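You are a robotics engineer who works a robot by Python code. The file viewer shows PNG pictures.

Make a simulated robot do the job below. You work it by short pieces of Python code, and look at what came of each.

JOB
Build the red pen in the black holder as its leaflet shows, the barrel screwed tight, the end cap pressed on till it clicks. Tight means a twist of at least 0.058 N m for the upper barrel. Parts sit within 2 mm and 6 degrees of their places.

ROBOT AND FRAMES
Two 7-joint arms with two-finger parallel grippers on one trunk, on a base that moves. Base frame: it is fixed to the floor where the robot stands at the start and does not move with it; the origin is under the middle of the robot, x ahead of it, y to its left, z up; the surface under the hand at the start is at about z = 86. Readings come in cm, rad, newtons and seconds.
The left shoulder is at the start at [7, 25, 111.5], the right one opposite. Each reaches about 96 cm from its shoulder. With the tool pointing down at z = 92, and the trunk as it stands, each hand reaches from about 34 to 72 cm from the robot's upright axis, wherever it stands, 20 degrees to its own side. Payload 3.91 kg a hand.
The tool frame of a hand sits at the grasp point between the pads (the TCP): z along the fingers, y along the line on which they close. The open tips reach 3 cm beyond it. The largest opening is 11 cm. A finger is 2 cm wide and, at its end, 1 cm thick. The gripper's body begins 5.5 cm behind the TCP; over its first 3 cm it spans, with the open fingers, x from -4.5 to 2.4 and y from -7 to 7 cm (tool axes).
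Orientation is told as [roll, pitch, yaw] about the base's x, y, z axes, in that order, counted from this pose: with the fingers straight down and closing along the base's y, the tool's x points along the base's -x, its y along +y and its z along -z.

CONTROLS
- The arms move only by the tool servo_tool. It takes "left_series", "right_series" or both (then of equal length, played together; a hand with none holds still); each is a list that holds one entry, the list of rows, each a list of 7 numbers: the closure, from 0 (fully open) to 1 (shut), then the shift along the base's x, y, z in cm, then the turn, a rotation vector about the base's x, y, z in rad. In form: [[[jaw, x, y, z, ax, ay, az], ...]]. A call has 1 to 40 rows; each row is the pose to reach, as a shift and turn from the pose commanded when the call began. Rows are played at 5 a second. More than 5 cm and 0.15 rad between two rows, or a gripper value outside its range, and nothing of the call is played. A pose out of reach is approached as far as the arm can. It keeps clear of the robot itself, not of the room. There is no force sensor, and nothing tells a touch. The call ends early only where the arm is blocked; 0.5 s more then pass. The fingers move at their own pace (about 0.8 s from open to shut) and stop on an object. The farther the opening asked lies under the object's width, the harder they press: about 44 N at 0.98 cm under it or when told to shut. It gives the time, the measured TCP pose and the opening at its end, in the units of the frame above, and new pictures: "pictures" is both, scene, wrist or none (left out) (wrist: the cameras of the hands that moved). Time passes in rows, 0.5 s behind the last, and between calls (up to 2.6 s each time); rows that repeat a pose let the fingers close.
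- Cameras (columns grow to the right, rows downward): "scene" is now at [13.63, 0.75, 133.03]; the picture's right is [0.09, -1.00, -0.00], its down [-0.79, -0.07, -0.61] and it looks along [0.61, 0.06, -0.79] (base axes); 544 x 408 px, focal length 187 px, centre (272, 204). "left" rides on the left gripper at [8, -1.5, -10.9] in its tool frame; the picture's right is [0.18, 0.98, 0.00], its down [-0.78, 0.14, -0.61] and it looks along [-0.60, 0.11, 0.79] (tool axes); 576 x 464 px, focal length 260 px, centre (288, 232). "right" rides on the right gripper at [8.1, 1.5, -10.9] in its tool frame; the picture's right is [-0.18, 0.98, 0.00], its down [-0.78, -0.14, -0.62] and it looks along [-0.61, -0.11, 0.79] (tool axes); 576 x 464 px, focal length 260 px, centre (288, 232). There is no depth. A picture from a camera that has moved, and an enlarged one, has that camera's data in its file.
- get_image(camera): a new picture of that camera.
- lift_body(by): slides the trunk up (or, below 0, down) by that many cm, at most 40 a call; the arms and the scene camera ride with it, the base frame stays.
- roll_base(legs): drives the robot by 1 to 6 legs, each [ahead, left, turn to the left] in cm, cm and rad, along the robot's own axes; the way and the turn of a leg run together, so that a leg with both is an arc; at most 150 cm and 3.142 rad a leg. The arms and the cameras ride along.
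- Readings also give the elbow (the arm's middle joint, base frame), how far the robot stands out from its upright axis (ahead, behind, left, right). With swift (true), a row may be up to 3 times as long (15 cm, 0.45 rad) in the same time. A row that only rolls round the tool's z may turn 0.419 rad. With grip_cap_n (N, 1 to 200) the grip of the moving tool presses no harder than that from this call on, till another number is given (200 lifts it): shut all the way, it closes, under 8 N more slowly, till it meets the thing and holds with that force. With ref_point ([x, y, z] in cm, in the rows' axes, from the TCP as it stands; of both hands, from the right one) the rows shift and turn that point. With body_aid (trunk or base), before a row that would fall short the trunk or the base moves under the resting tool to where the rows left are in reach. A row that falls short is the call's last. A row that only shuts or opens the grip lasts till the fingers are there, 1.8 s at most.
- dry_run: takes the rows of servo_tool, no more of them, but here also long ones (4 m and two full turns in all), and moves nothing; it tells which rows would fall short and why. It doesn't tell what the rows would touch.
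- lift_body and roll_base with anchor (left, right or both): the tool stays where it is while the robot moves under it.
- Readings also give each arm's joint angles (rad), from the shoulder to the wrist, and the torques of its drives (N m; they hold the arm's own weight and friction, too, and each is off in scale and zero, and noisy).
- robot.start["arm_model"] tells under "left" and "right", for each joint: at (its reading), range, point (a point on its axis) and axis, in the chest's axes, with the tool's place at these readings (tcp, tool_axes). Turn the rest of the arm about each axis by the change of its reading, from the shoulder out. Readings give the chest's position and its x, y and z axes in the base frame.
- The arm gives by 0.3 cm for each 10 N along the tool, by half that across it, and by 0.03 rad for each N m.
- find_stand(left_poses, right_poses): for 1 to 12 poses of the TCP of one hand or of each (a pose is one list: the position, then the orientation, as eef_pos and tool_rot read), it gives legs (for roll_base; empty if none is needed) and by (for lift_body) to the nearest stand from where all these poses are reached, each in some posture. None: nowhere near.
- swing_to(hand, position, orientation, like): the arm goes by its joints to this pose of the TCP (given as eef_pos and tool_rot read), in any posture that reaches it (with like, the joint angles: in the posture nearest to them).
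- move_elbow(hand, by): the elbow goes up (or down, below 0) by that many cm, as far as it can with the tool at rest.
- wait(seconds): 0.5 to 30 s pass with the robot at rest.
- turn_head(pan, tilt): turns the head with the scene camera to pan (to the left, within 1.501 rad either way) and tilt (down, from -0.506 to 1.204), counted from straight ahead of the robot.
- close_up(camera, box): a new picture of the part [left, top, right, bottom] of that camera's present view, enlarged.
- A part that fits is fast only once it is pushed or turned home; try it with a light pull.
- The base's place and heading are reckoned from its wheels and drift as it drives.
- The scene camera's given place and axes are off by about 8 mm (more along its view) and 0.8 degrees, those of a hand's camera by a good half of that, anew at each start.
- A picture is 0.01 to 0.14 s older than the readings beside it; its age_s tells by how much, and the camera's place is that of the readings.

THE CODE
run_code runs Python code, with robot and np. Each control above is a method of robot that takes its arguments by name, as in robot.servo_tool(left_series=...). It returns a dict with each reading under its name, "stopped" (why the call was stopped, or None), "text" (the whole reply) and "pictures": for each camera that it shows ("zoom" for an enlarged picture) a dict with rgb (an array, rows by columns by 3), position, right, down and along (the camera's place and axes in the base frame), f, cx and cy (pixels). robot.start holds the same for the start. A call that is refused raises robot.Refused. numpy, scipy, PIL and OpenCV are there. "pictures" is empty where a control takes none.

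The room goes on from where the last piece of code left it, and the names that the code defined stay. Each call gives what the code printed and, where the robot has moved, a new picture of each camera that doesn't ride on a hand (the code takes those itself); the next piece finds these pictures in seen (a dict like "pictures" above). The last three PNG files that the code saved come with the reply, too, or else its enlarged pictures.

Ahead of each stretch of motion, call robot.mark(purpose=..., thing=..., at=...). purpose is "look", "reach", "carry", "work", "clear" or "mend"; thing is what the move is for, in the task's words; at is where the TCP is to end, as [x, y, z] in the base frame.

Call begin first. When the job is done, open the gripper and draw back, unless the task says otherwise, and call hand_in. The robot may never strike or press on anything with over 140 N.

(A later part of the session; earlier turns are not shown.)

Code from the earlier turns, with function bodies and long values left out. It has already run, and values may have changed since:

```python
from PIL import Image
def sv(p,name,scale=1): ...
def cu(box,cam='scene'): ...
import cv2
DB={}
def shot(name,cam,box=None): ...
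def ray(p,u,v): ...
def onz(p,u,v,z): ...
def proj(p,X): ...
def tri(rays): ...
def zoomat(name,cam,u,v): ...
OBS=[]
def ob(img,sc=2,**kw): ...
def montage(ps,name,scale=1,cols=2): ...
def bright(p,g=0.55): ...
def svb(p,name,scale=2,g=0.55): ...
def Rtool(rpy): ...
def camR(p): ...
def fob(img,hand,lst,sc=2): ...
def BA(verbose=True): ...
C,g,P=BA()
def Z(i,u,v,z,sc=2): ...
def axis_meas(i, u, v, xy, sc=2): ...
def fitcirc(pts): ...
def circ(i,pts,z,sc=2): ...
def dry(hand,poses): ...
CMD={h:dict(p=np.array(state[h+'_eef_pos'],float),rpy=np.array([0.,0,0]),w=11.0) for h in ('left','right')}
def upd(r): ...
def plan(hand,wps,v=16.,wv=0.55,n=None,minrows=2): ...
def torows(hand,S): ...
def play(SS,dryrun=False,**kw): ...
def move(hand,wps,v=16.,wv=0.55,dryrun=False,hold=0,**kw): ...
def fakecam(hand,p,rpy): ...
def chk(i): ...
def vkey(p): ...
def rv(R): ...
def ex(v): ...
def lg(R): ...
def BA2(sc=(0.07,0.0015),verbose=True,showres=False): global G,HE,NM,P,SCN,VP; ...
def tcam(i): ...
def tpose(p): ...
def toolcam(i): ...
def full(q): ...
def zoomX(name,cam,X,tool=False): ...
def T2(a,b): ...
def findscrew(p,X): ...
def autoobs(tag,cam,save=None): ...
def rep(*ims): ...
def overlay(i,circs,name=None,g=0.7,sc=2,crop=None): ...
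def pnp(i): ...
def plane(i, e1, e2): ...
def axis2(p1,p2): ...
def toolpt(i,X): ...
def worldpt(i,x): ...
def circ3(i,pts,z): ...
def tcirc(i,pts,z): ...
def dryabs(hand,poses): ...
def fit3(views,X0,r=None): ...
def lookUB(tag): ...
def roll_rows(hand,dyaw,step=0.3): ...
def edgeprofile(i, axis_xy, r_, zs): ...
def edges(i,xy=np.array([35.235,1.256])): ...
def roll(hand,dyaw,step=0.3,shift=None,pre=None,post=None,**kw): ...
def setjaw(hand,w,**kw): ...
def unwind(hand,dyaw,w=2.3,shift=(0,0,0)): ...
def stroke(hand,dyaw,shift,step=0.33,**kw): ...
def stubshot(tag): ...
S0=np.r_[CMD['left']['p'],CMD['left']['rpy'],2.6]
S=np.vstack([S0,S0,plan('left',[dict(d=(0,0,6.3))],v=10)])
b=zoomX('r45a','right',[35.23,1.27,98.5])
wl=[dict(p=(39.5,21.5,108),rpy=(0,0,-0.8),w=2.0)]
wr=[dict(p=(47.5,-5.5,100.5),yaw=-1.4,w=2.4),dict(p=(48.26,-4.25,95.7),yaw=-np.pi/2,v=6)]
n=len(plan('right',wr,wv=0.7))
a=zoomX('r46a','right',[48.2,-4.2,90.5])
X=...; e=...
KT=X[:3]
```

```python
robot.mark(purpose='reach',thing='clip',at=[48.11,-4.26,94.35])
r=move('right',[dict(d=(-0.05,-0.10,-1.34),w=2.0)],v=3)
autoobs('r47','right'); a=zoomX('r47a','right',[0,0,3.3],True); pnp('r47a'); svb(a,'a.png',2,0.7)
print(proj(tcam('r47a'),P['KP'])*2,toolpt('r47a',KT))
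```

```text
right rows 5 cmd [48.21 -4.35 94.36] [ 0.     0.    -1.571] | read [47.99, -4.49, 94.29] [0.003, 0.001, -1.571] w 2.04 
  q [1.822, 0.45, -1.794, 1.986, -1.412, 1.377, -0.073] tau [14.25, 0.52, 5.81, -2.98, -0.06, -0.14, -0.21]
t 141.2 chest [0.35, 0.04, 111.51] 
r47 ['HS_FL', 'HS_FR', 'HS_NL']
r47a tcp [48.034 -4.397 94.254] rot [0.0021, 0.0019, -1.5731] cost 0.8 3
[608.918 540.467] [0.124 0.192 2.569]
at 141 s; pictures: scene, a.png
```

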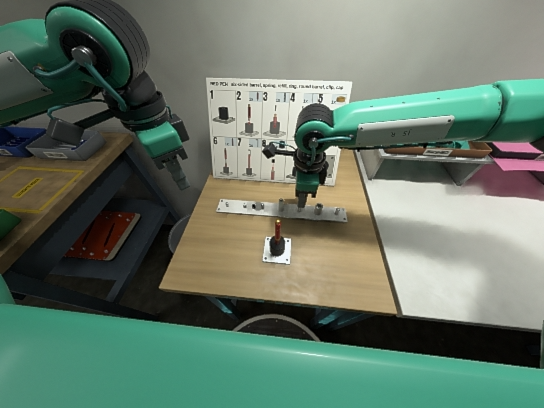

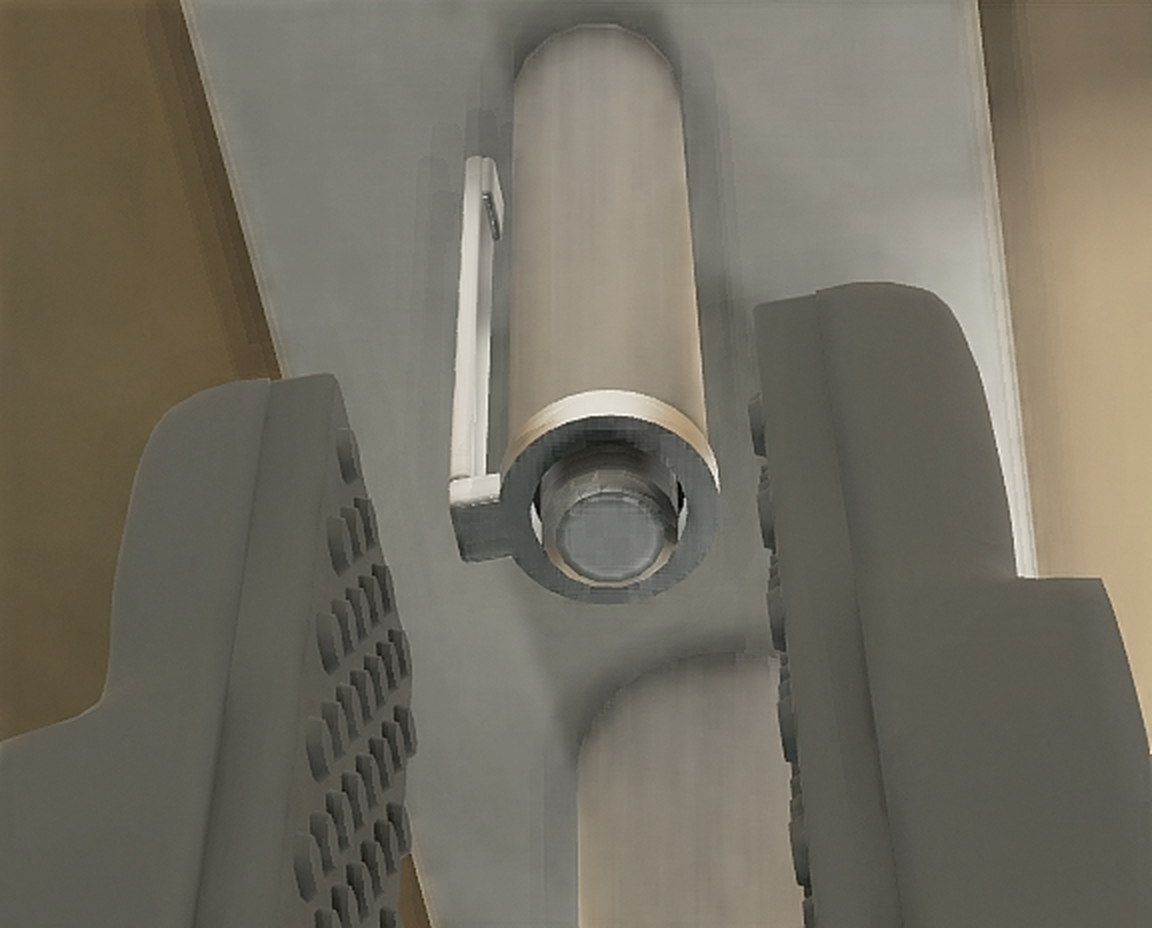

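```python
S=plan('right',[dict(d=(0.09,0.07,0.07),w=1.95)],v=1.5)
E=S[-1].copy(); E[6]=0
r=play({'right':np.vstack([S,S[-1],E])},grip_cap_n=8)
autoobs('r48','right'); a=zoomX('r48a','right',[0,0,3.3],True); pnp('r48a'); svb(a,'a.png',2,0.7)
print(proj(tcam('r48a'),P['KP'])*2,toolpt('r48a',KT))
```

```text
right rows 5 cmd [48.3  -4.28 94.43] [ 0.     0.    -1.571] | read [48.15, -4.22, 94.34] [0.001, 0.0, -1.573] w 1.32 
  q [1.822, 0.447, -1.792, 1.979, -1.407, 1.381, -0.077] tau [14.78, 0.01, 5.48, -3.53, -0.01, -0.18, -0.19]
t 142.7 chest [0.35, 0.04, 111.51] 
r48 ['HS_FL', 'HS_FR', 'HS_NL']
r48a tcp [48.141 -4.343 94.327] rot [0.0002, 0.0004, -1.5737] cost 3.6 3
[590.723 543.976] [0.074 0.089 2.641]
at 143 s; pictures: scene, a.png
```

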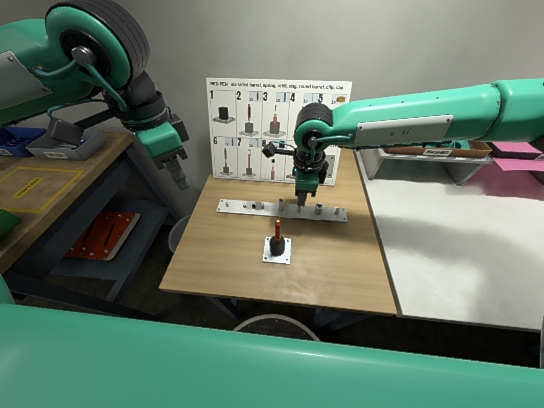

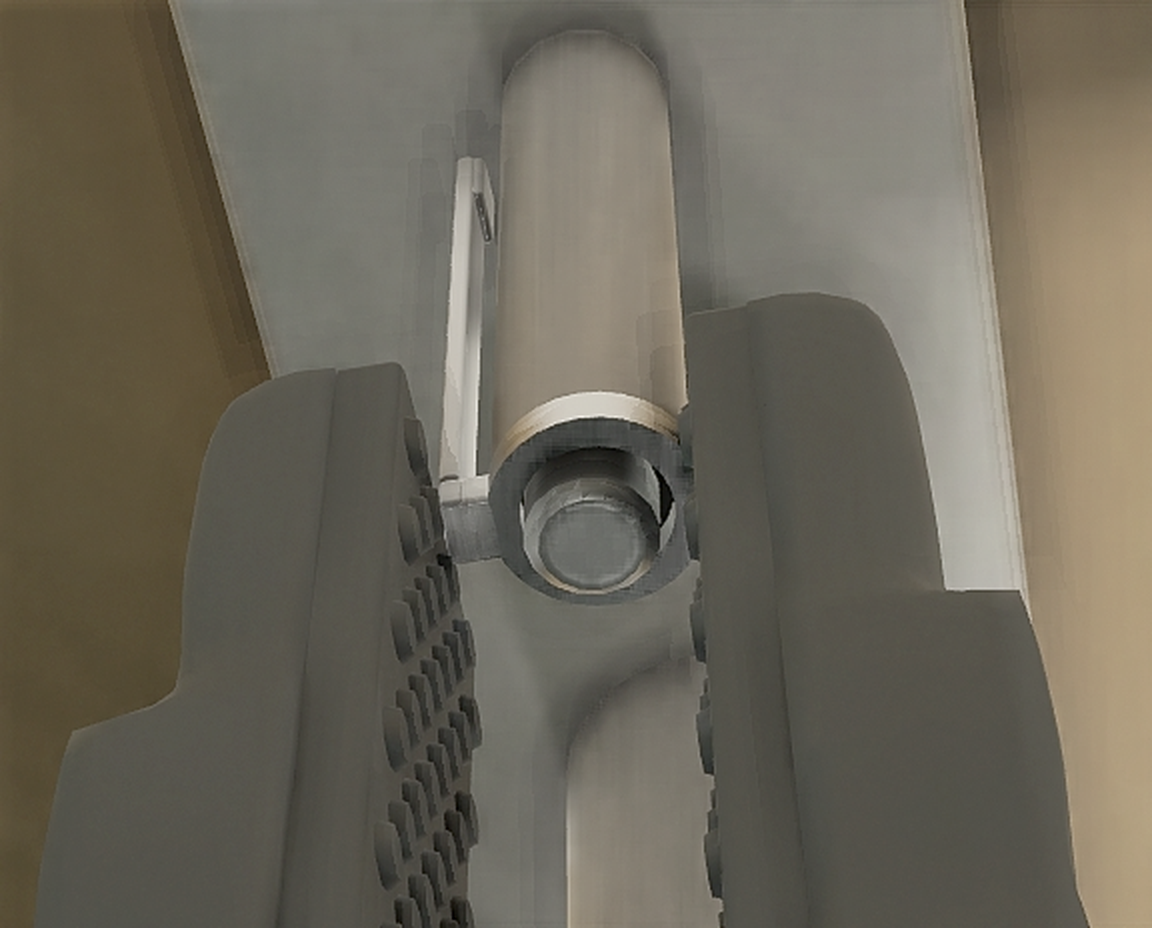

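```python
robot.mark(purpose='carry',thing='clip',at=[35.32,0.8,104.0])
c=CMD['right']['p']
r=move('right',[dict(p=(c[0],c[1],c[2]+0.9),v=2.5),dict(p=(c[0]-0.6,c[1],c[2]+2.6),v=5),dict(p=(44.5,-4,101.5),yaw=-1.15),dict(p=(36.3,-1.5,105.6),yaw=-0.1),dict(p=(35.42,0.6,105.0),yaw=0,v=6),dict(p=(35.42,0.68,103.9),v=3)],wv=0.7)
autoobs('r49','right'); autoobs('l49','left')
a=zoomX('r49a','right',[0,0,4],True); b=zoomX('l49a','left',[35.25,1.0,99.5]); pnp('r49a'); pnp('l49a'); svb(a,'a.png',2,0.7); svb(b,'b.png',2,0.7)
```

```text
right rows 25 cmd [ 35.42   0.68 103.9 ] [0. 0. 0.] | read [35.26, 0.61, 104.0] [0.001, 0.002, -0.002] w 1.32 
  q [1.873, 0.314, -1.485, 2.169, -1.236, 1.552, -1.274] tau [13.04, 0.96, 5.0, -4.38, -0.05, -0.15, -0.09]
t 148.1 chest [0.33, 0.05, 111.49] 
r49 ['HS_FL', 'HS_FR', 'HS_NL', 'HS_NR', 'RS_FL', 'RS_FR', 'RS_NL', 'RS_NR']
l49 ['HS_FL', 'HS_FR', 'HS_NL', 'HS_NR', 'RS_NL']
r49a tcp [ 35.278   0.619 103.933] rot [0.0018, 0.0014, -0.0027] cost 0.8 8
l49a tcp [ 39.398  21.391 108.041] rot [-0.0033, -0.002, -0.8035] cost 0.8 5
at 148 s; pictures: scene, a.png, b.png
```

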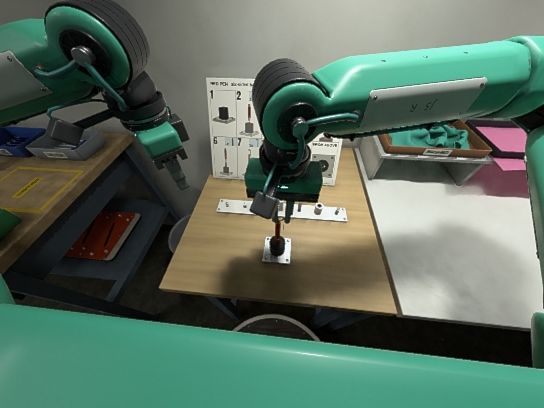

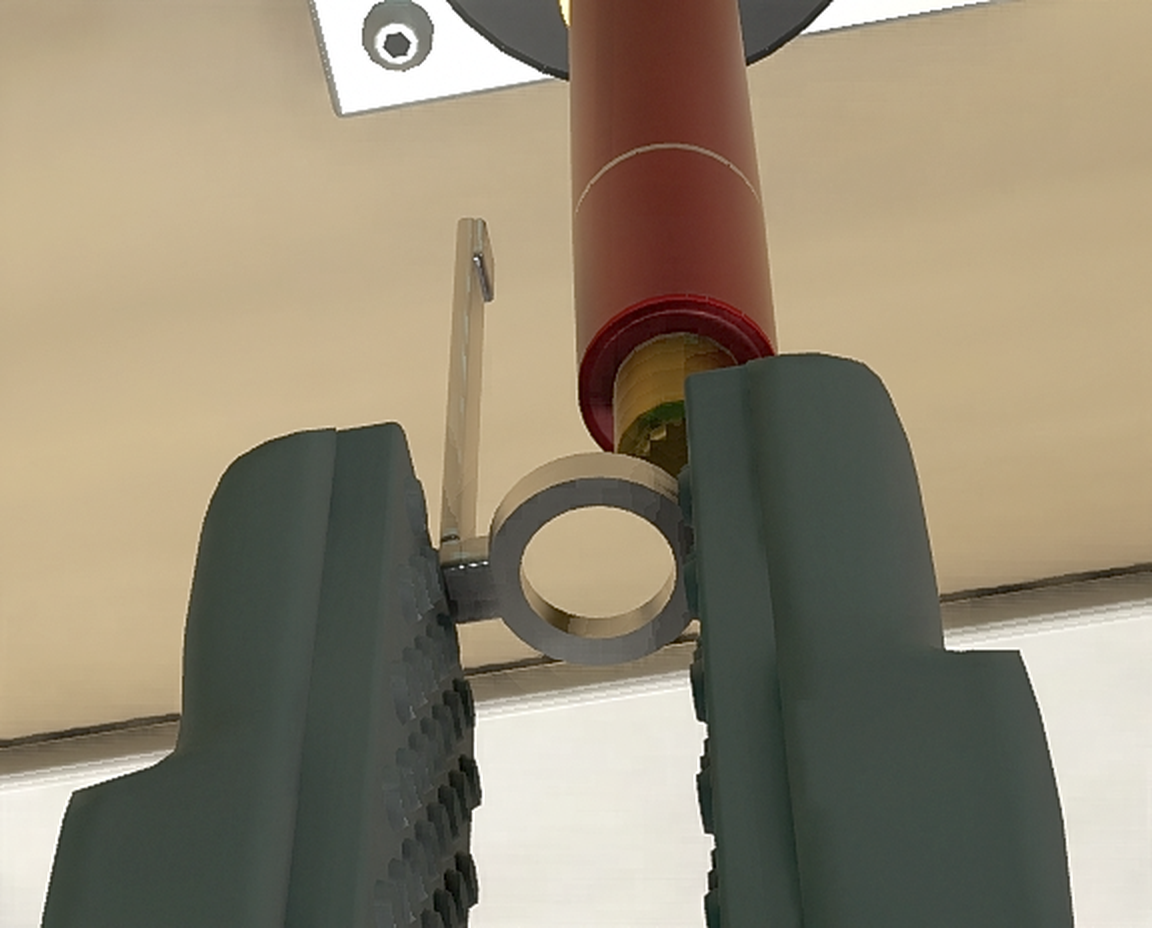

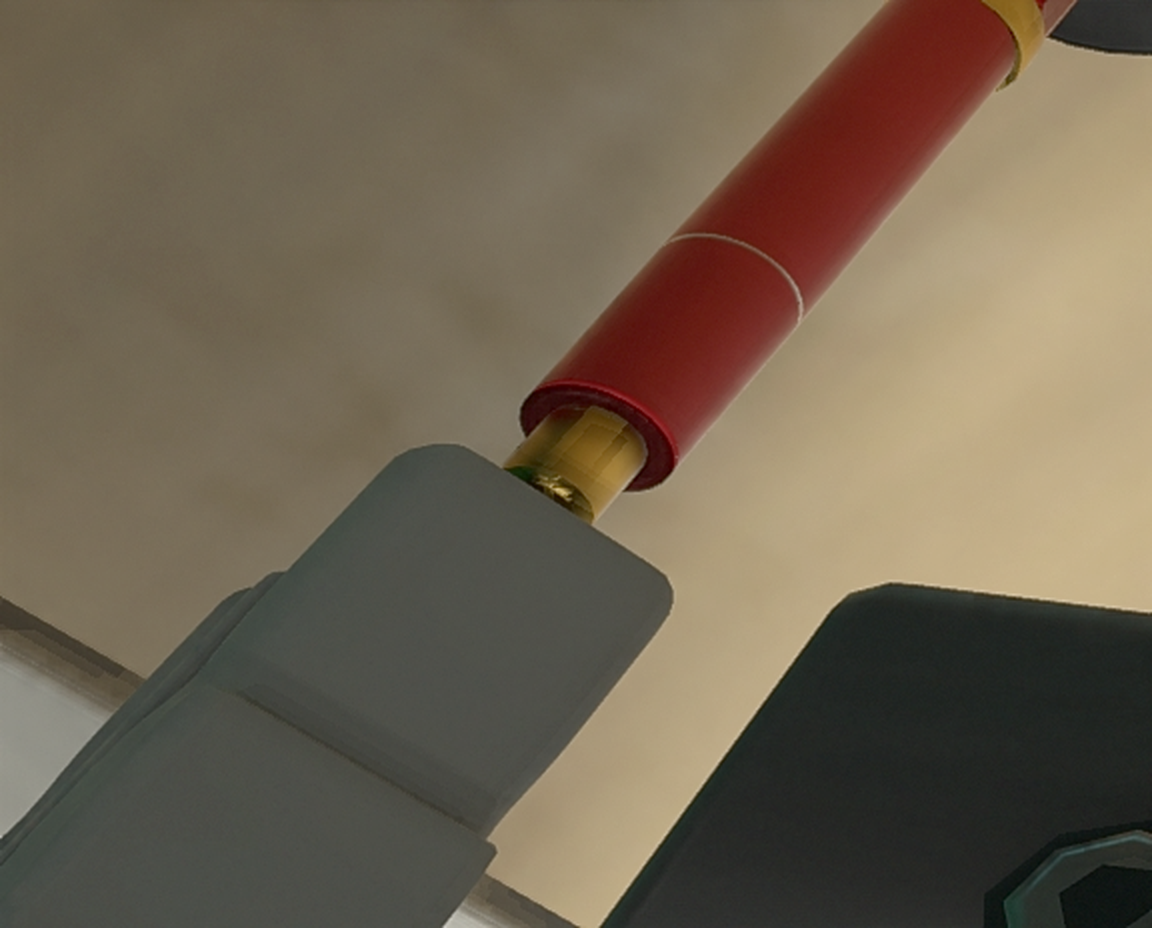

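```python
pin=[(519,572),(678,570),(600,505),(600,638),(541,525),(657,523),(543,620),(655,619)]
for z in (2.6,2.64,2.68): print(z,tcirc('r49a',pin,z))
c,_=tcirc('r49a',pin,2.64); kT=np.array([*c,2.64]); kB=kT+[0,0,0.25]
print(worldpt('r49a',kT),worldpt('r49a',kB))
sh_,e=fit3([('r49a',[(578,390),(605,325),(680,294),(745,315),(772,348),(595,435)]),('l49a',[(519,413),(535,390),(575,379),(630,397),(672,440),(678,465),(655,489)])],[35.2,1.3,99.4]); print('shoulder',sh_,e)
print('line',fit3([('r49a',[(578,207),(610,165),(670,145),(725,160),(758,198)]),('l49a',[(670,241),(705,234),(760,253),(795,290),(802,318)])],[35.2,1.3,97.4],0.6))
print('tab',[onz(toolcam('r49a'),u/2,v/2,2.64) for u,v in [(443,569),(488,563),(456,622),(500,617)]])
```

```text
2.6 (array([0.119, 0.145]), np.float64(0.41334836827180316))
2.64 (array([0.094, 0.141]), np.float64(0.4145466616148375))
2.68 (array([0.069, 0.137]), np.float64(0.4157449549578727))
[ 35.181   0.765 101.293] [ 35.181   0.766 101.043]
shoulder [35.234  1.252 99.392  0.587] 0.01960258420472516
line (array([35.236,  1.251, 97.45 ]), np.float64(0.013439139882553186))
tab [array([ 0.259, -0.655,  2.64 ]), array([ 0.253, -0.417,  2.64 ]), array([-0.076, -0.654,  2.64 ]), array([-0.086, -0.419,  2.64 ])]
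at 148 s; pictures: none, as the robot has not moved
```

```python
robot.mark(purpose='carry',thing='clip',at=[35.33,1.08,103.45])
r=move('right',[dict(d=(0.05,0.44,-0.5),v=1.2)])
autoobs('r50','right'); a=zoomX('r50a','right',[0,0,4],True); b=zoomX('l50a','left',[35.25,1.0,99.5]); pnp('r50a'); VP[vkey(DB['l50a'])]=VP[vkey(DB['l49a'])]
Xt,Xb=worldpt('r50a',kT),worldpt('r50a',kB); print(Xt,Xb); PT=np.array([35.235,1.252,100.27])
overlay('r50a',[(Xb,0.414),(PT,0.28),(sh_[:3],0.587)],'a.png'); overlay('l50a',[(sh_[:3],0.587)],'b.png',sc=3,crop=(sh_[:3],300))
```

```text
right rows 5 cmd [ 35.47   1.12 103.4 ] [0. 0. 0.] | read [35.4, 1.27, 103.39] [0.001, 0.002, -0.002] w 1.32 
  q [1.864, 0.298, -1.496, 2.164, -1.251, 1.545, -1.267] tau [12.8, 1.13, 4.41, -4.21, 0.02, -0.13, -0.13]
t 149.2 chest [0.33, 0.08, 111.49] 
r50 ['HS_FL', 'HS_FR', 'HS_NL', 'HS_NR', 'RS_FL', 'RS_FR', 'RS_NL', 'RS_NR']
r50a tcp [ 35.311   1.176 103.32 ] rot [0.0009, 0.0017, -0.0023] cost 1.7 8
[ 35.213   1.319 100.68 ] [ 35.212   1.319 100.43 ]
at 149 s; pictures: scene, a.png, b.png
```

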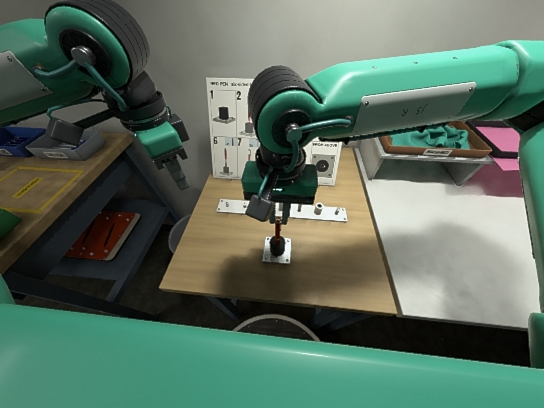

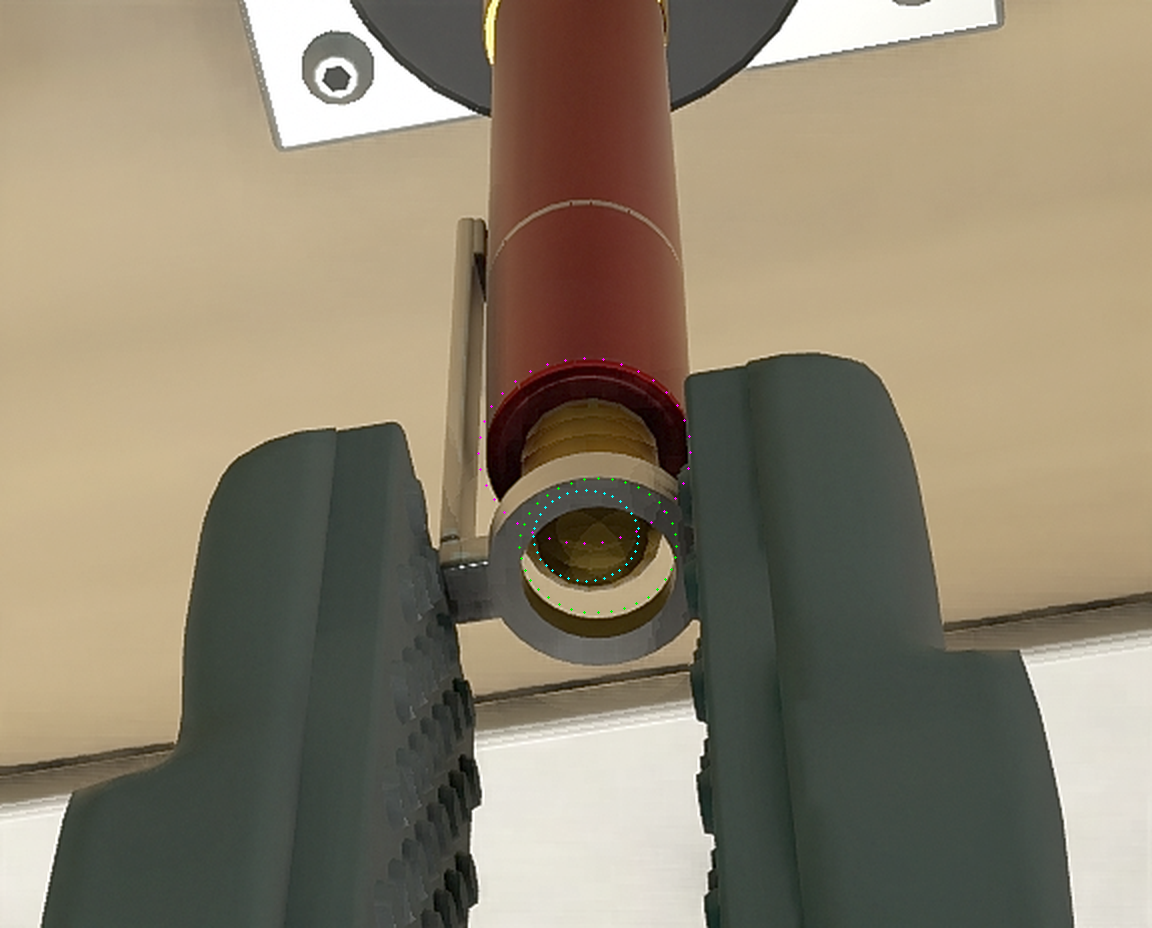

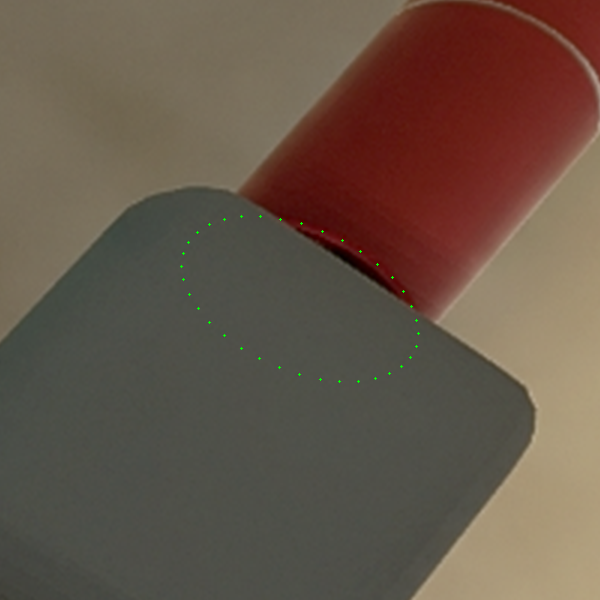

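```python
robot.mark(purpose='carry',thing='clip',at=[35.33,1.12,102.45])
r=move('right',[dict(d=(0.015,-0.05,-0.2),v=0.6),dict(d=(0,0,-0.65),v=1.0)])
autoobs('r51','right'); a=zoomX('r51a','right',[0,0,4],True); pnp('r51a')
Xt,Xb=worldpt('r51a',kT),worldpt('r51a',kB); print(Xt,Xb)
overlay('r51a',[(Xt,0.58),(PT,0.28)],'a.png')
```

```text
right rows 7 cmd [ 35.485   1.07  102.55 ] [0. 0. 0.] | read [35.31, 1.18, 102.57] [0.001, 0.002, -0.002] w 1.32 
  q [1.852, 0.3, -1.508, 2.171, -1.269, 1.536, -1.265] tau [12.62, 1.39, 4.75, -3.63, 0.01, -0.07, -0.26]
t 150.9 chest [0.33, 0.07, 111.49] 
r51 ['HS_FL', 'HS_FR', 'HS_NL', 'HS_NR', 'RS_FL', 'RS_FR', 'RS_NL', 'RS_NR']
r51a tcp [ 35.357   1.117 102.541] rot [0.0012, 0.0025, -0.0027] cost 2.3 8
[35.257  1.262 99.901] [35.257  1.262 99.651]
at 151 s; pictures: scene, a.png
```

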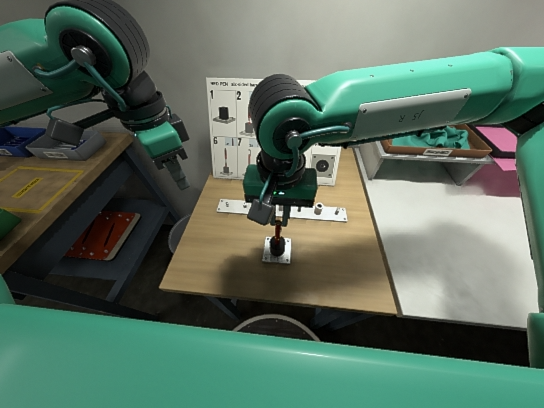

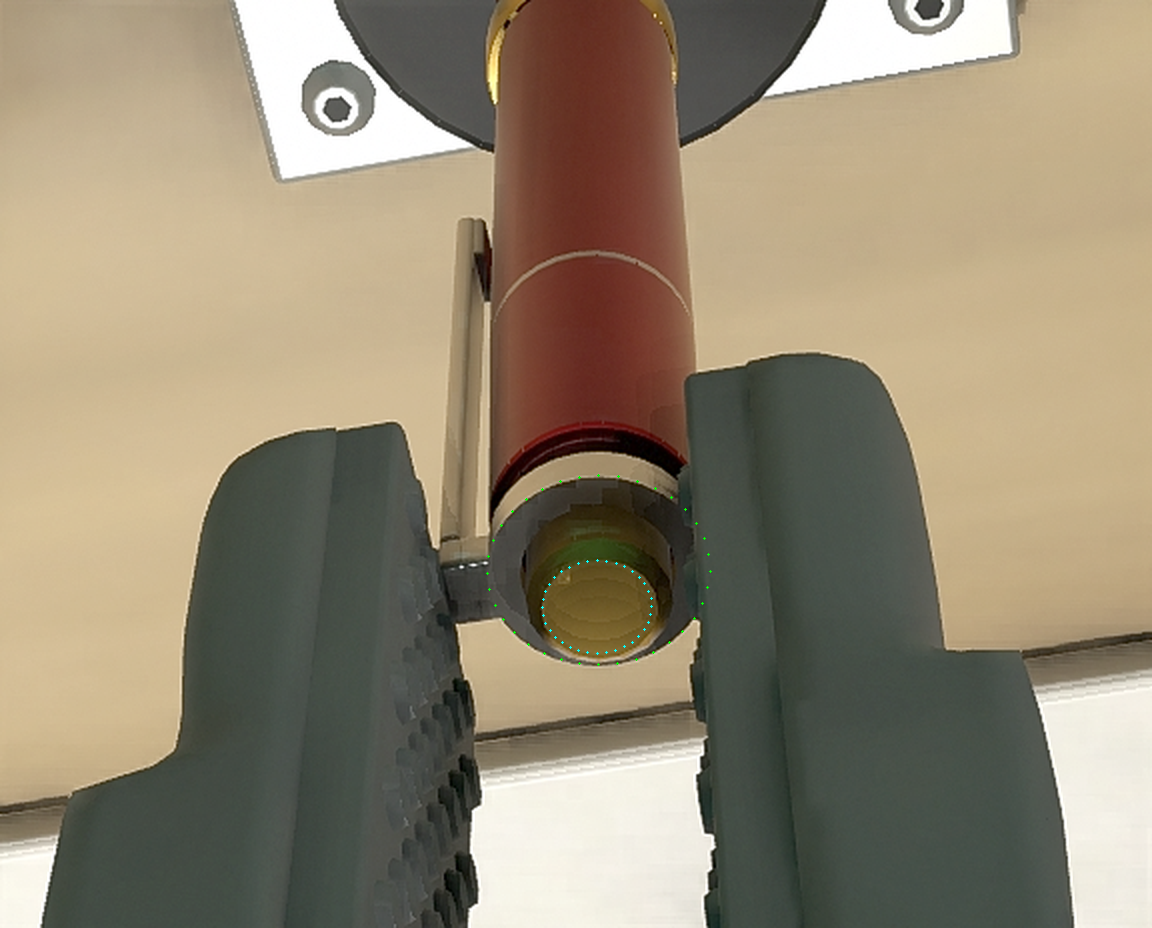

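```python
a=zoomX('r51h','right',[35.24,1.25,91.8]); b=zoomX('l51h','left',[35.24,1.25,91.8]); autoobs('l51','left'); pnp('l51h')
def hexov(i,yaw,c=(35.236,1.25),R=0.665,zs=(90.78,92.9),sc=4,h=330,g=0.55):
    p=DB[i]; q=tcam(i); im=np.array(bright(p,g).resize((576*sc,464*sc),Image.LANCZOS)).copy()
    for k in range(6):
        a=np.radians(60*k+yaw); d=np.array([np.cos(a),np.sin(a)])
        if d@(q['position'][:2]-c)<0: continue
        for z in np.linspace(*zs,12):
            u,v=proj(q,[*(np.array(c)+R*d),z])*sc; cv2.circle(im,(int(u),int(v)),1,(0,255,0),-1)
    u,v=proj(q,[*c,91.8])*sc
    return Image.fromarray(im).crop((int(u-h),int(v-h),int(u+h),int(v+h)))
montage([hexov('r51h',0),hexov('l51h',0)],'a.png')
```

```text
l51 ['HS_FL', 'HS_FR', 'HS_NL', 'HS_NR', 'RS_NL']
l51h tcp [ 39.402  21.408 108.037] rot [-0.0034, -0.002, -0.8035] cost 0.7 5
at 151 s; pictures: a.png
```

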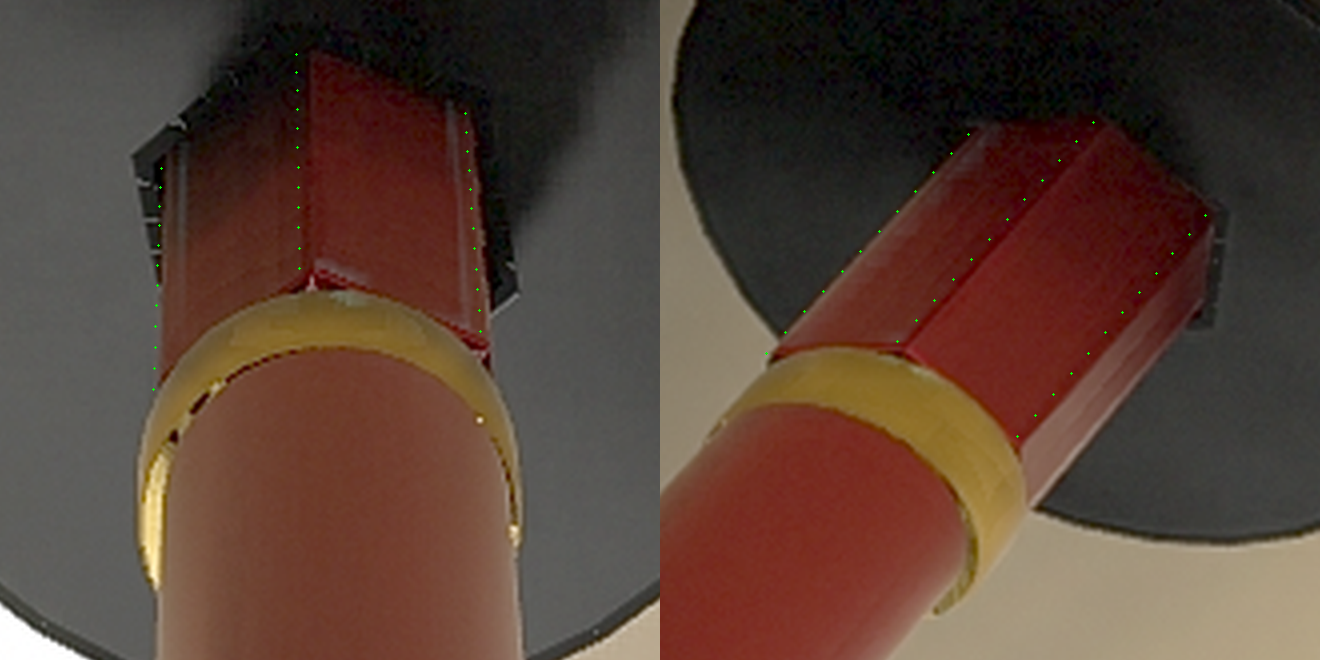

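```python
robot.mark(purpose='carry',thing='clip',at=[35.35,1.12,102.4])
S=plan('right',[dict(d=(-0.01,0,-0.15),yaw=-0.04)],v=0.6)
r=play({'right':S})
robot.mark(purpose='clear',thing='clip',at=[35.35,1.12,104.6])
S0=np.r_[CMD['right']['p'],CMD['right']['rpy'],2.5]; CMD['right']['w']=2.5
S=np.vstack([S0,S0,plan('right',[dict(d=(0,0,2.2))],v=6)])
r=play({'right':S})
autoobs('r52','right'); a=zoomX('r52a','right',[35.24,1.25,99]); b=zoomX('l52a','left',[35.25,1.0,99.5]); pnp('r52a'); VP[vkey(DB['l52a'])]=VP[vkey(DB['l51h'])]
svb(a,'a.png',2,0.7); svb(b,'b.png',2,0.7)
```

```text
right rows 4 cmd [ 35.475   1.07  102.4  ] [ 0.    0.   -0.04] | read [35.43, 1.19, 102.5] [0.0, 0.005, -0.039] w 1.32 
  q [1.854, 0.298, -1.511, 2.168, -1.267, 1.534, -1.232] tau [13.38, 1.76, 4.23, -3.59, 0.16, -0.12, -0.21]
t 151.9 chest [0.32, 0.07, 111.5] 
right rows 6 cmd [ 35.475   1.07  104.6  ] [ 0.    0.   -0.04] | read [35.36, 1.24, 104.63] [-0.001, 0.006, -0.04] w 2.53 
  q [1.88, 0.298, -1.475, 2.149, -1.22, 1.562, -1.239] tau [12.26, 1.66, 4.98, -3.82, 0.05, -0.02, -0.14]
t 154.0 chest [0.33, 0.07, 111.49] 
r52 ['HS_FL', 'HS_FR', 'HS_NL', 'HS_NR', 'RS_FL', 'RS_FR', 'RS_NL', 'RS_NR']
r52a tcp [ 35.387   1.183 104.625] rot [-0.0011, 0.0058, -0.0401] cost 0.7 8
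at 154 s; pictures: scene, a.png, b.png
```

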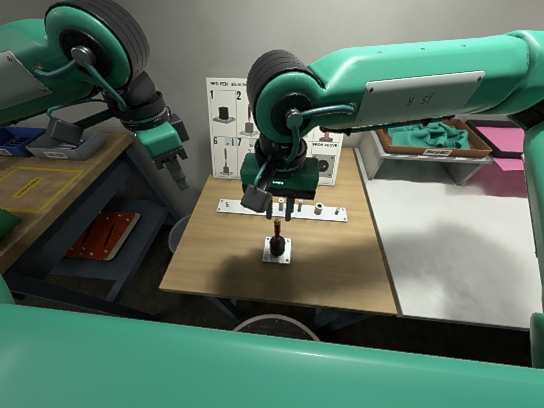

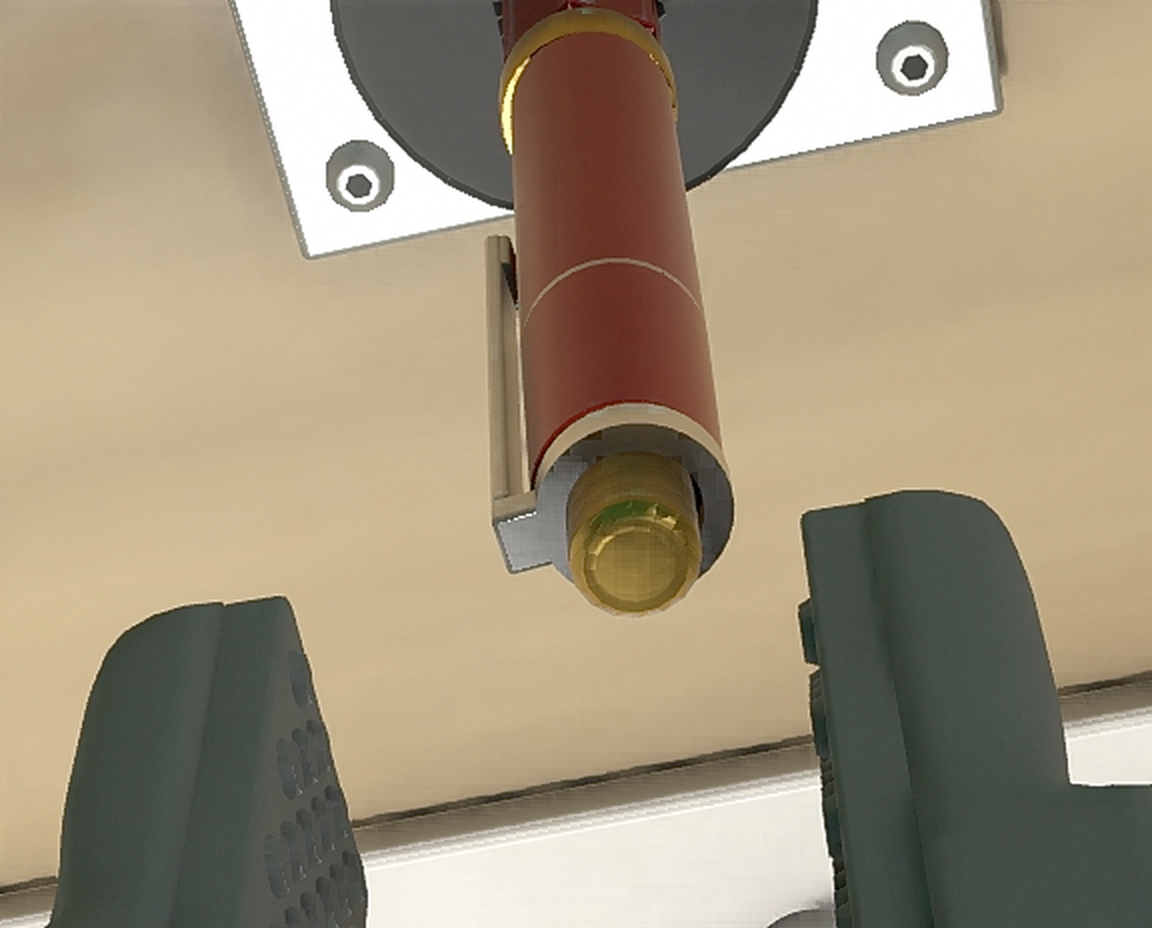

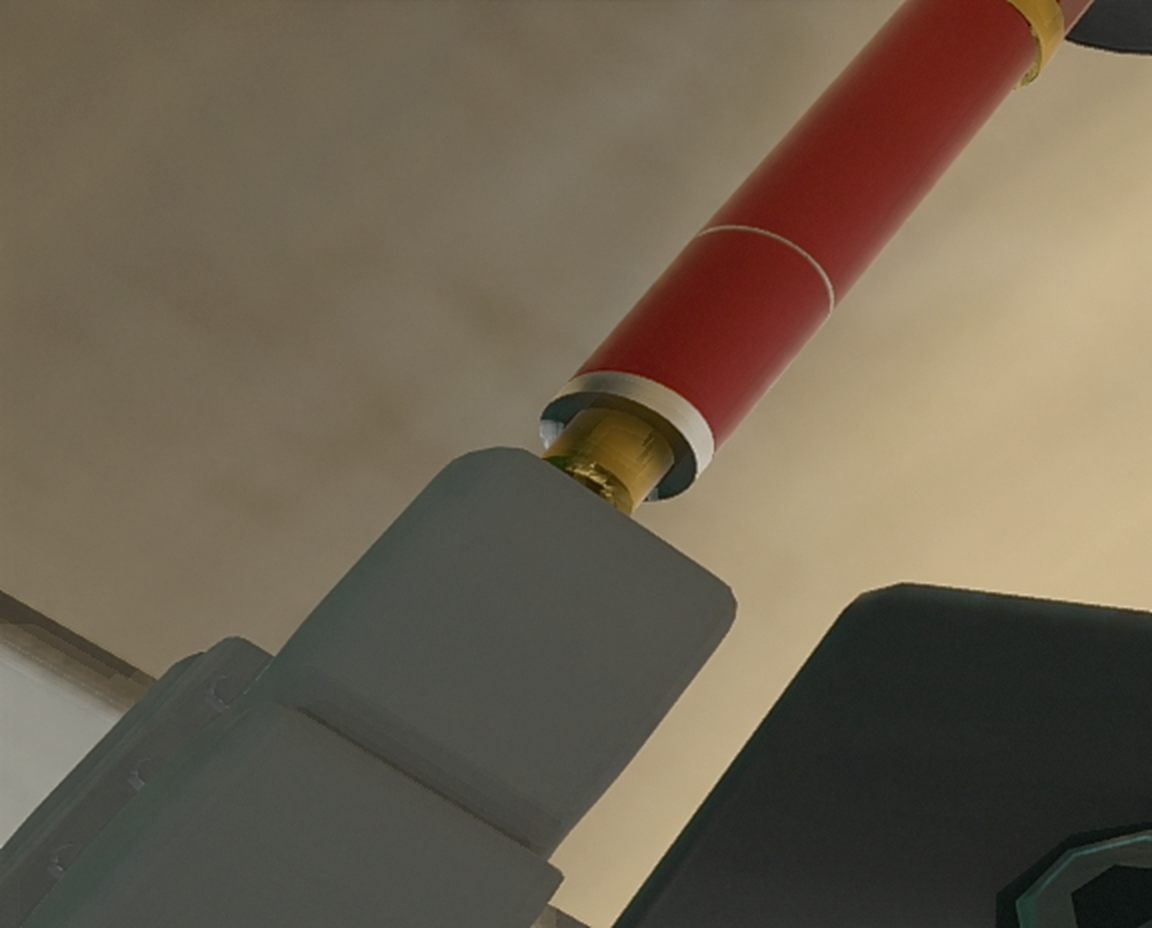

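```python
X,e=fit3([('r52a',[(538,505),(570,452),(640,423),(705,447),(734,510),(715,565),(560,572)]),('l52a',[(540,420),(560,401),(600,391),(660,412),(693,455),(692,485),(660,501)])],[35.24,1.3,99.7]); print('clip top',X,e)
tab=[Z('r52a',u,v,X[2]) for u,v in [(497,520),(512,573)]]; m=(tab[0]+tab[1])/2; print(tab,np.degrees(np.arctan2(*(m[:2]-X[:2])[::-1])))
print('stub',axis_meas('r52a',634,564,X[:2]))
for p,y in (((39.5,-21,108.5),0.8),((39,-20.5,108.5),0.8)):
    fc=fakecam('right',p,[0,0,y]); print(p,y,fc['position'],proj(fc,[[35.2,1.3,z] for z in (87,95,99.4,102)]).ravel())
robot.mark(purpose='reach',thing='end cap',at=[48.23,9.49,92.5])
wr=[dict(p=(39.5,-20.5,108.5),yaw=0.8,w=2.5)]; wl=[dict(p=(47.6,10.5,98.5),yaw=1.4,w=2.2),dict(p=(48.3,9.55,92.4),yaw=np.pi/2,v=6)]
n=len(plan('left',wl,wv=0.7))
r=play({'left':plan('left',wl,wv=0.7,n=n),'right':plan('right',wr,n=14)})
a=zoomX('l53a','left',[48.23,9.49,87.8]); svb(a,'a.png',2,0.6)
autoobs('l53','left'); autoobs('r53','right'); b=zoomX('r53a','right',[35.24,1.3,99]); svb(b,'b.png',2,0.7); pnp('l53a'); pnp('r53a')
```

```text
clip top [35.312  1.567 99.667  0.574] 0.029358902547224508
[array([35.186,  0.764, 99.667]), array([35.545,  0.77 , 99.667])] -86.19318377197888
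stub (-0.027, 100.279)
(39.5, -21, 108.5) 0.8 [ 32.336 -26.223 119.633] [431.759 193.186 461.625 226.648 483.937 251.649 500.006 269.653]
(39, -20.5, 108.5) 0.8 [ 31.836 -25.723 119.633] [426.616 193.905 455.364 227.442 476.827 252.482 492.277 270.506]
left rows 32 cmd [48.3   9.55 92.4 ] [0.    0.    1.571] | read [48.13, 9.62, 92.56] [-0.001, -0.006, 1.569] w 2.09 
  q [1.792, 0.579, -1.813, 2.044, -1.463, 1.384, -0.141] tau [22.7, -0.7, 10.43, -1.78, 0.11, -0.17, 0.09]
right rows 32 cmd [ 39.5 -20.5 108.5] [0.  0.  0.8] | read [39.51, -20.25, 108.61] [0.005, 0.0, 0.797] w 2.53 
  q [1.792, 0.908, -1.285, 2.267, -1.161, 1.824, -2.506] tau [11.36, -1.35, 4.79, -4.45, 0.05, -0.15, -0.13]
t 161.3 chest [0.4, -0.01, 111.33] 
l53 ['HS_FL', 'HS_NL']
r53 ['HS_FL', 'HS_FR', 'HS_NL', 'HS_NR', 'RS_NR']
l53a tcp [48.238  9.508 92.519] rot [0.0003, -0.0048, 1.5689] cost 1.2 2
r53a tcp [ 39.465 -20.34  108.535] rot [0.0037, 0.0006, 0.7967] cost 1.2 5
at 161 s; pictures: scene, a.png, b.png
```

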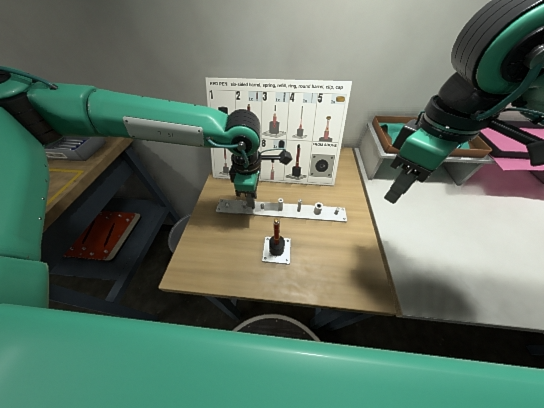

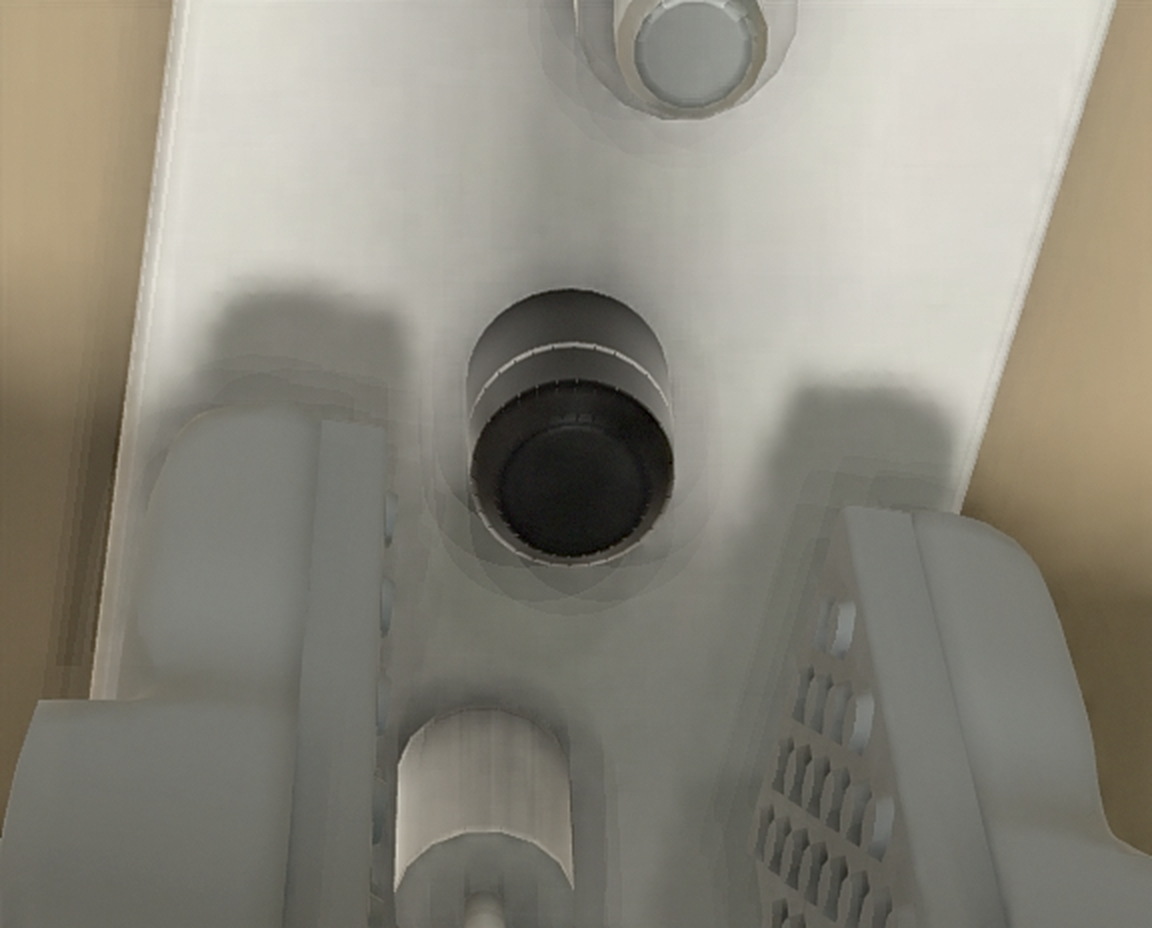

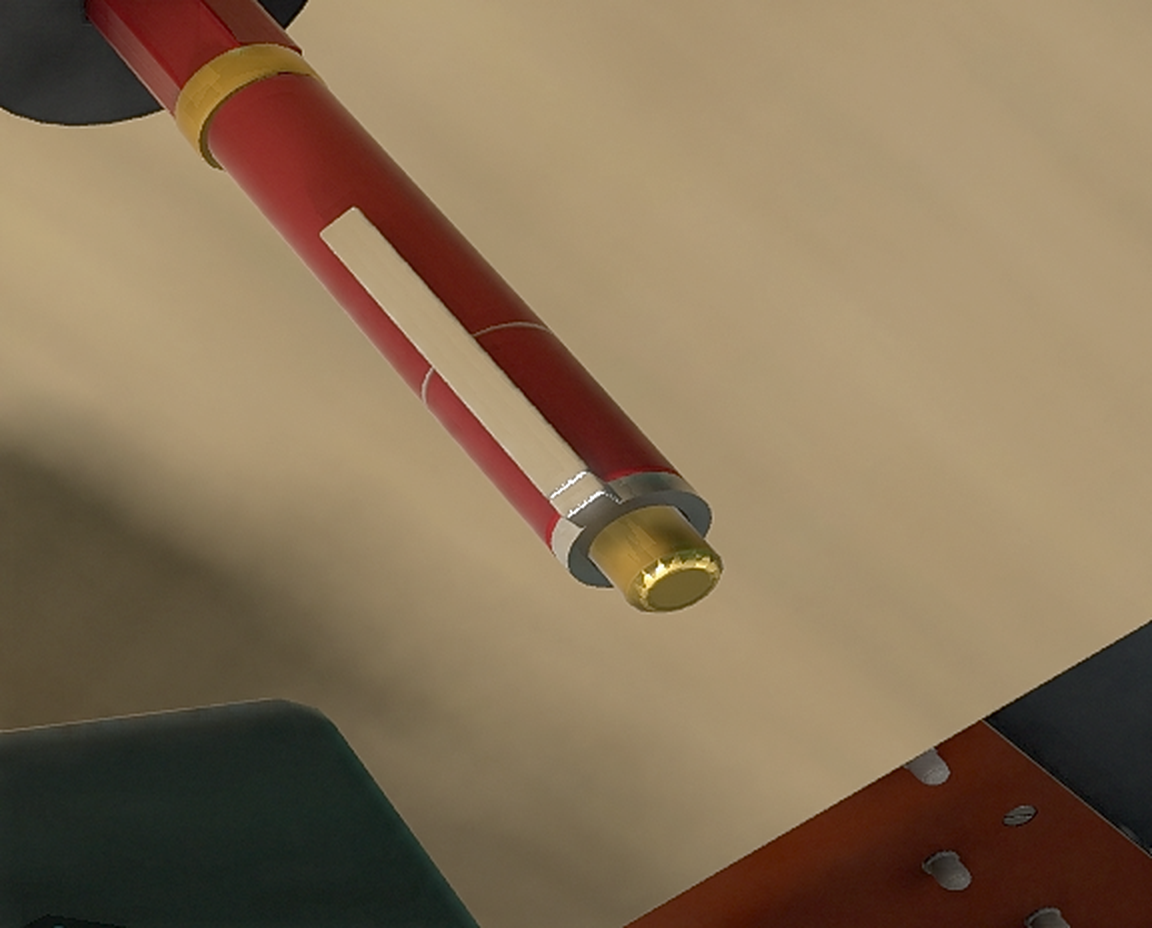

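```python
c1=T2(('r52a',497,520),('r53a',606,491)); c2=T2(('r52a',512,573),('r53a',568,518)); b1=T2(('r52a',487,238),('r53a',354,207)); print(c1,c2,b1)
X,e=fit3([('r52a',[(538,505),(570,452),(640,423),(705,447),(734,510),(715,565),(560,572)]),('l52a',[(540,420),(560,401),(600,391),(660,412),(693,455),(692,485),(660,501)]),('r53a',[(568,560),(578,578),(605,587),(665,489),(700,496),(712,515)])],[35.24,1.3,99.7]); print('clip top',X,e)
m=(c1[0]+c2[0])/2; print('clip dir',np.degrees(np.arctan2(*(m[:2]-X[:2])[::-1])),'face',np.degrees(np.arctan2(*(c2[0]-c1[0])[1::-1])))
ST=T2(('r52a',634,564),('r53a',679,587)); print('stub top',ST)
zoomX('r53h','right',[35.24,1.25,91.8]); hexov('r53h',0,c=(35.26,1.36)).save('a.png')
for z in (86.75,86.8): print('cap bottom',z,circ3('l53a',[(468,378),(495,322),(570,289),(640,322),(667,372)],z))
print('cap top',axis_meas('l53a',575,491,P['CAP'][:2]))
for z in (87.75,87.85): print('cap shoulder',z,circ3('l53a',[(471,472),(505,407),(573,379),(645,410),(674,470),(572,566),(510,545)],z))
```

```text
(array([35.173,  0.767, 99.688]), 0.003) (array([35.53 ,  0.774, 99.697]), 0.001) (array([35.145,  0.637, 95.662]), 0.004)
clip top [35.31   1.564 99.664  0.573] 0.03139183212212604
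clip dir -87.07676996366615 face 1.2360547060617852
stub top (array([ 35.321,   1.541, 100.27 ]), 0.008)
cap bottom 86.75 (array([48.238,  9.499]), np.float64(0.57))
cap bottom 86.8 (array([48.244,  9.475]), np.float64(0.568))
cap top (0.002, 88.054)
cap shoulder 87.75 (array([48.222,  9.554]), np.float64(0.56))
cap shoulder 87.85 (array([48.235,  9.503]), np.float64(0.556))
at 161 s; pictures: a.png
```

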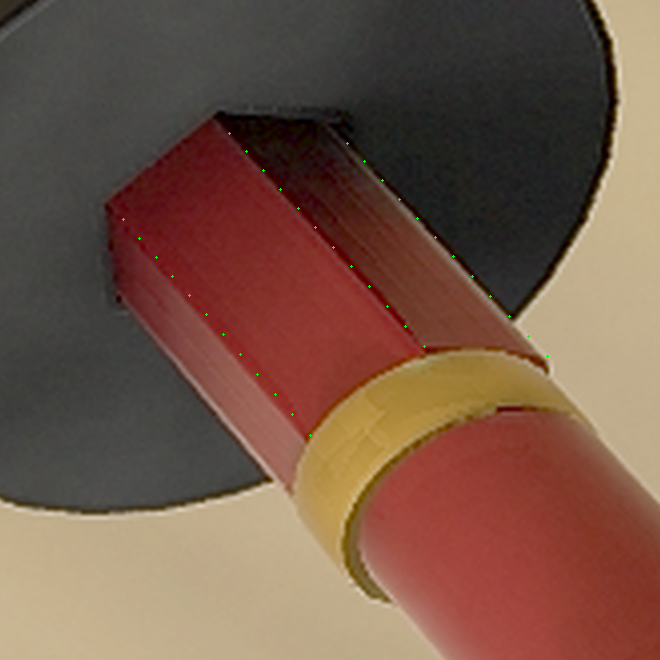

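```python
robot.mark(purpose='reach',thing='end cap',at=[48.23,9.49,90.0])
r=move('left',[dict(d=(-0.01,-0.01,-2.5),w=1.8)],v=5)
autoobs('l54','left'); a=zoomX('l54a','left',[0,0,2.8],True); pnp('l54a'); svb(a,'a.png',2,0.6)
print(proj(tcam('l54a'),P['CAP'])*2,toolpt('l54a',P['CAP']))
```

```text
left rows 5 cmd [48.29  9.54 89.9 ] [0.    0.    1.571] | read [48.31, 9.44, 90.13] [0.002, 0.005, 1.57] w 1.86 
  q [1.752, 0.578, -1.834, 2.042, -1.511, 1.353, -0.136] tau [22.75, -0.71, 10.46, -1.15, 0.03, -0.15, 0.15]
t 162.6 chest [0.41, -0.02, 111.33] 
l54 ['HS_FL']
l54a tcp [48.25   9.492 90.044] rot [0.0013, 0.0036, 1.57] cost 1.1 1
[588.778 550.052] [-0.007  0.017  2.001]
at 163 s; pictures: scene, a.png
```

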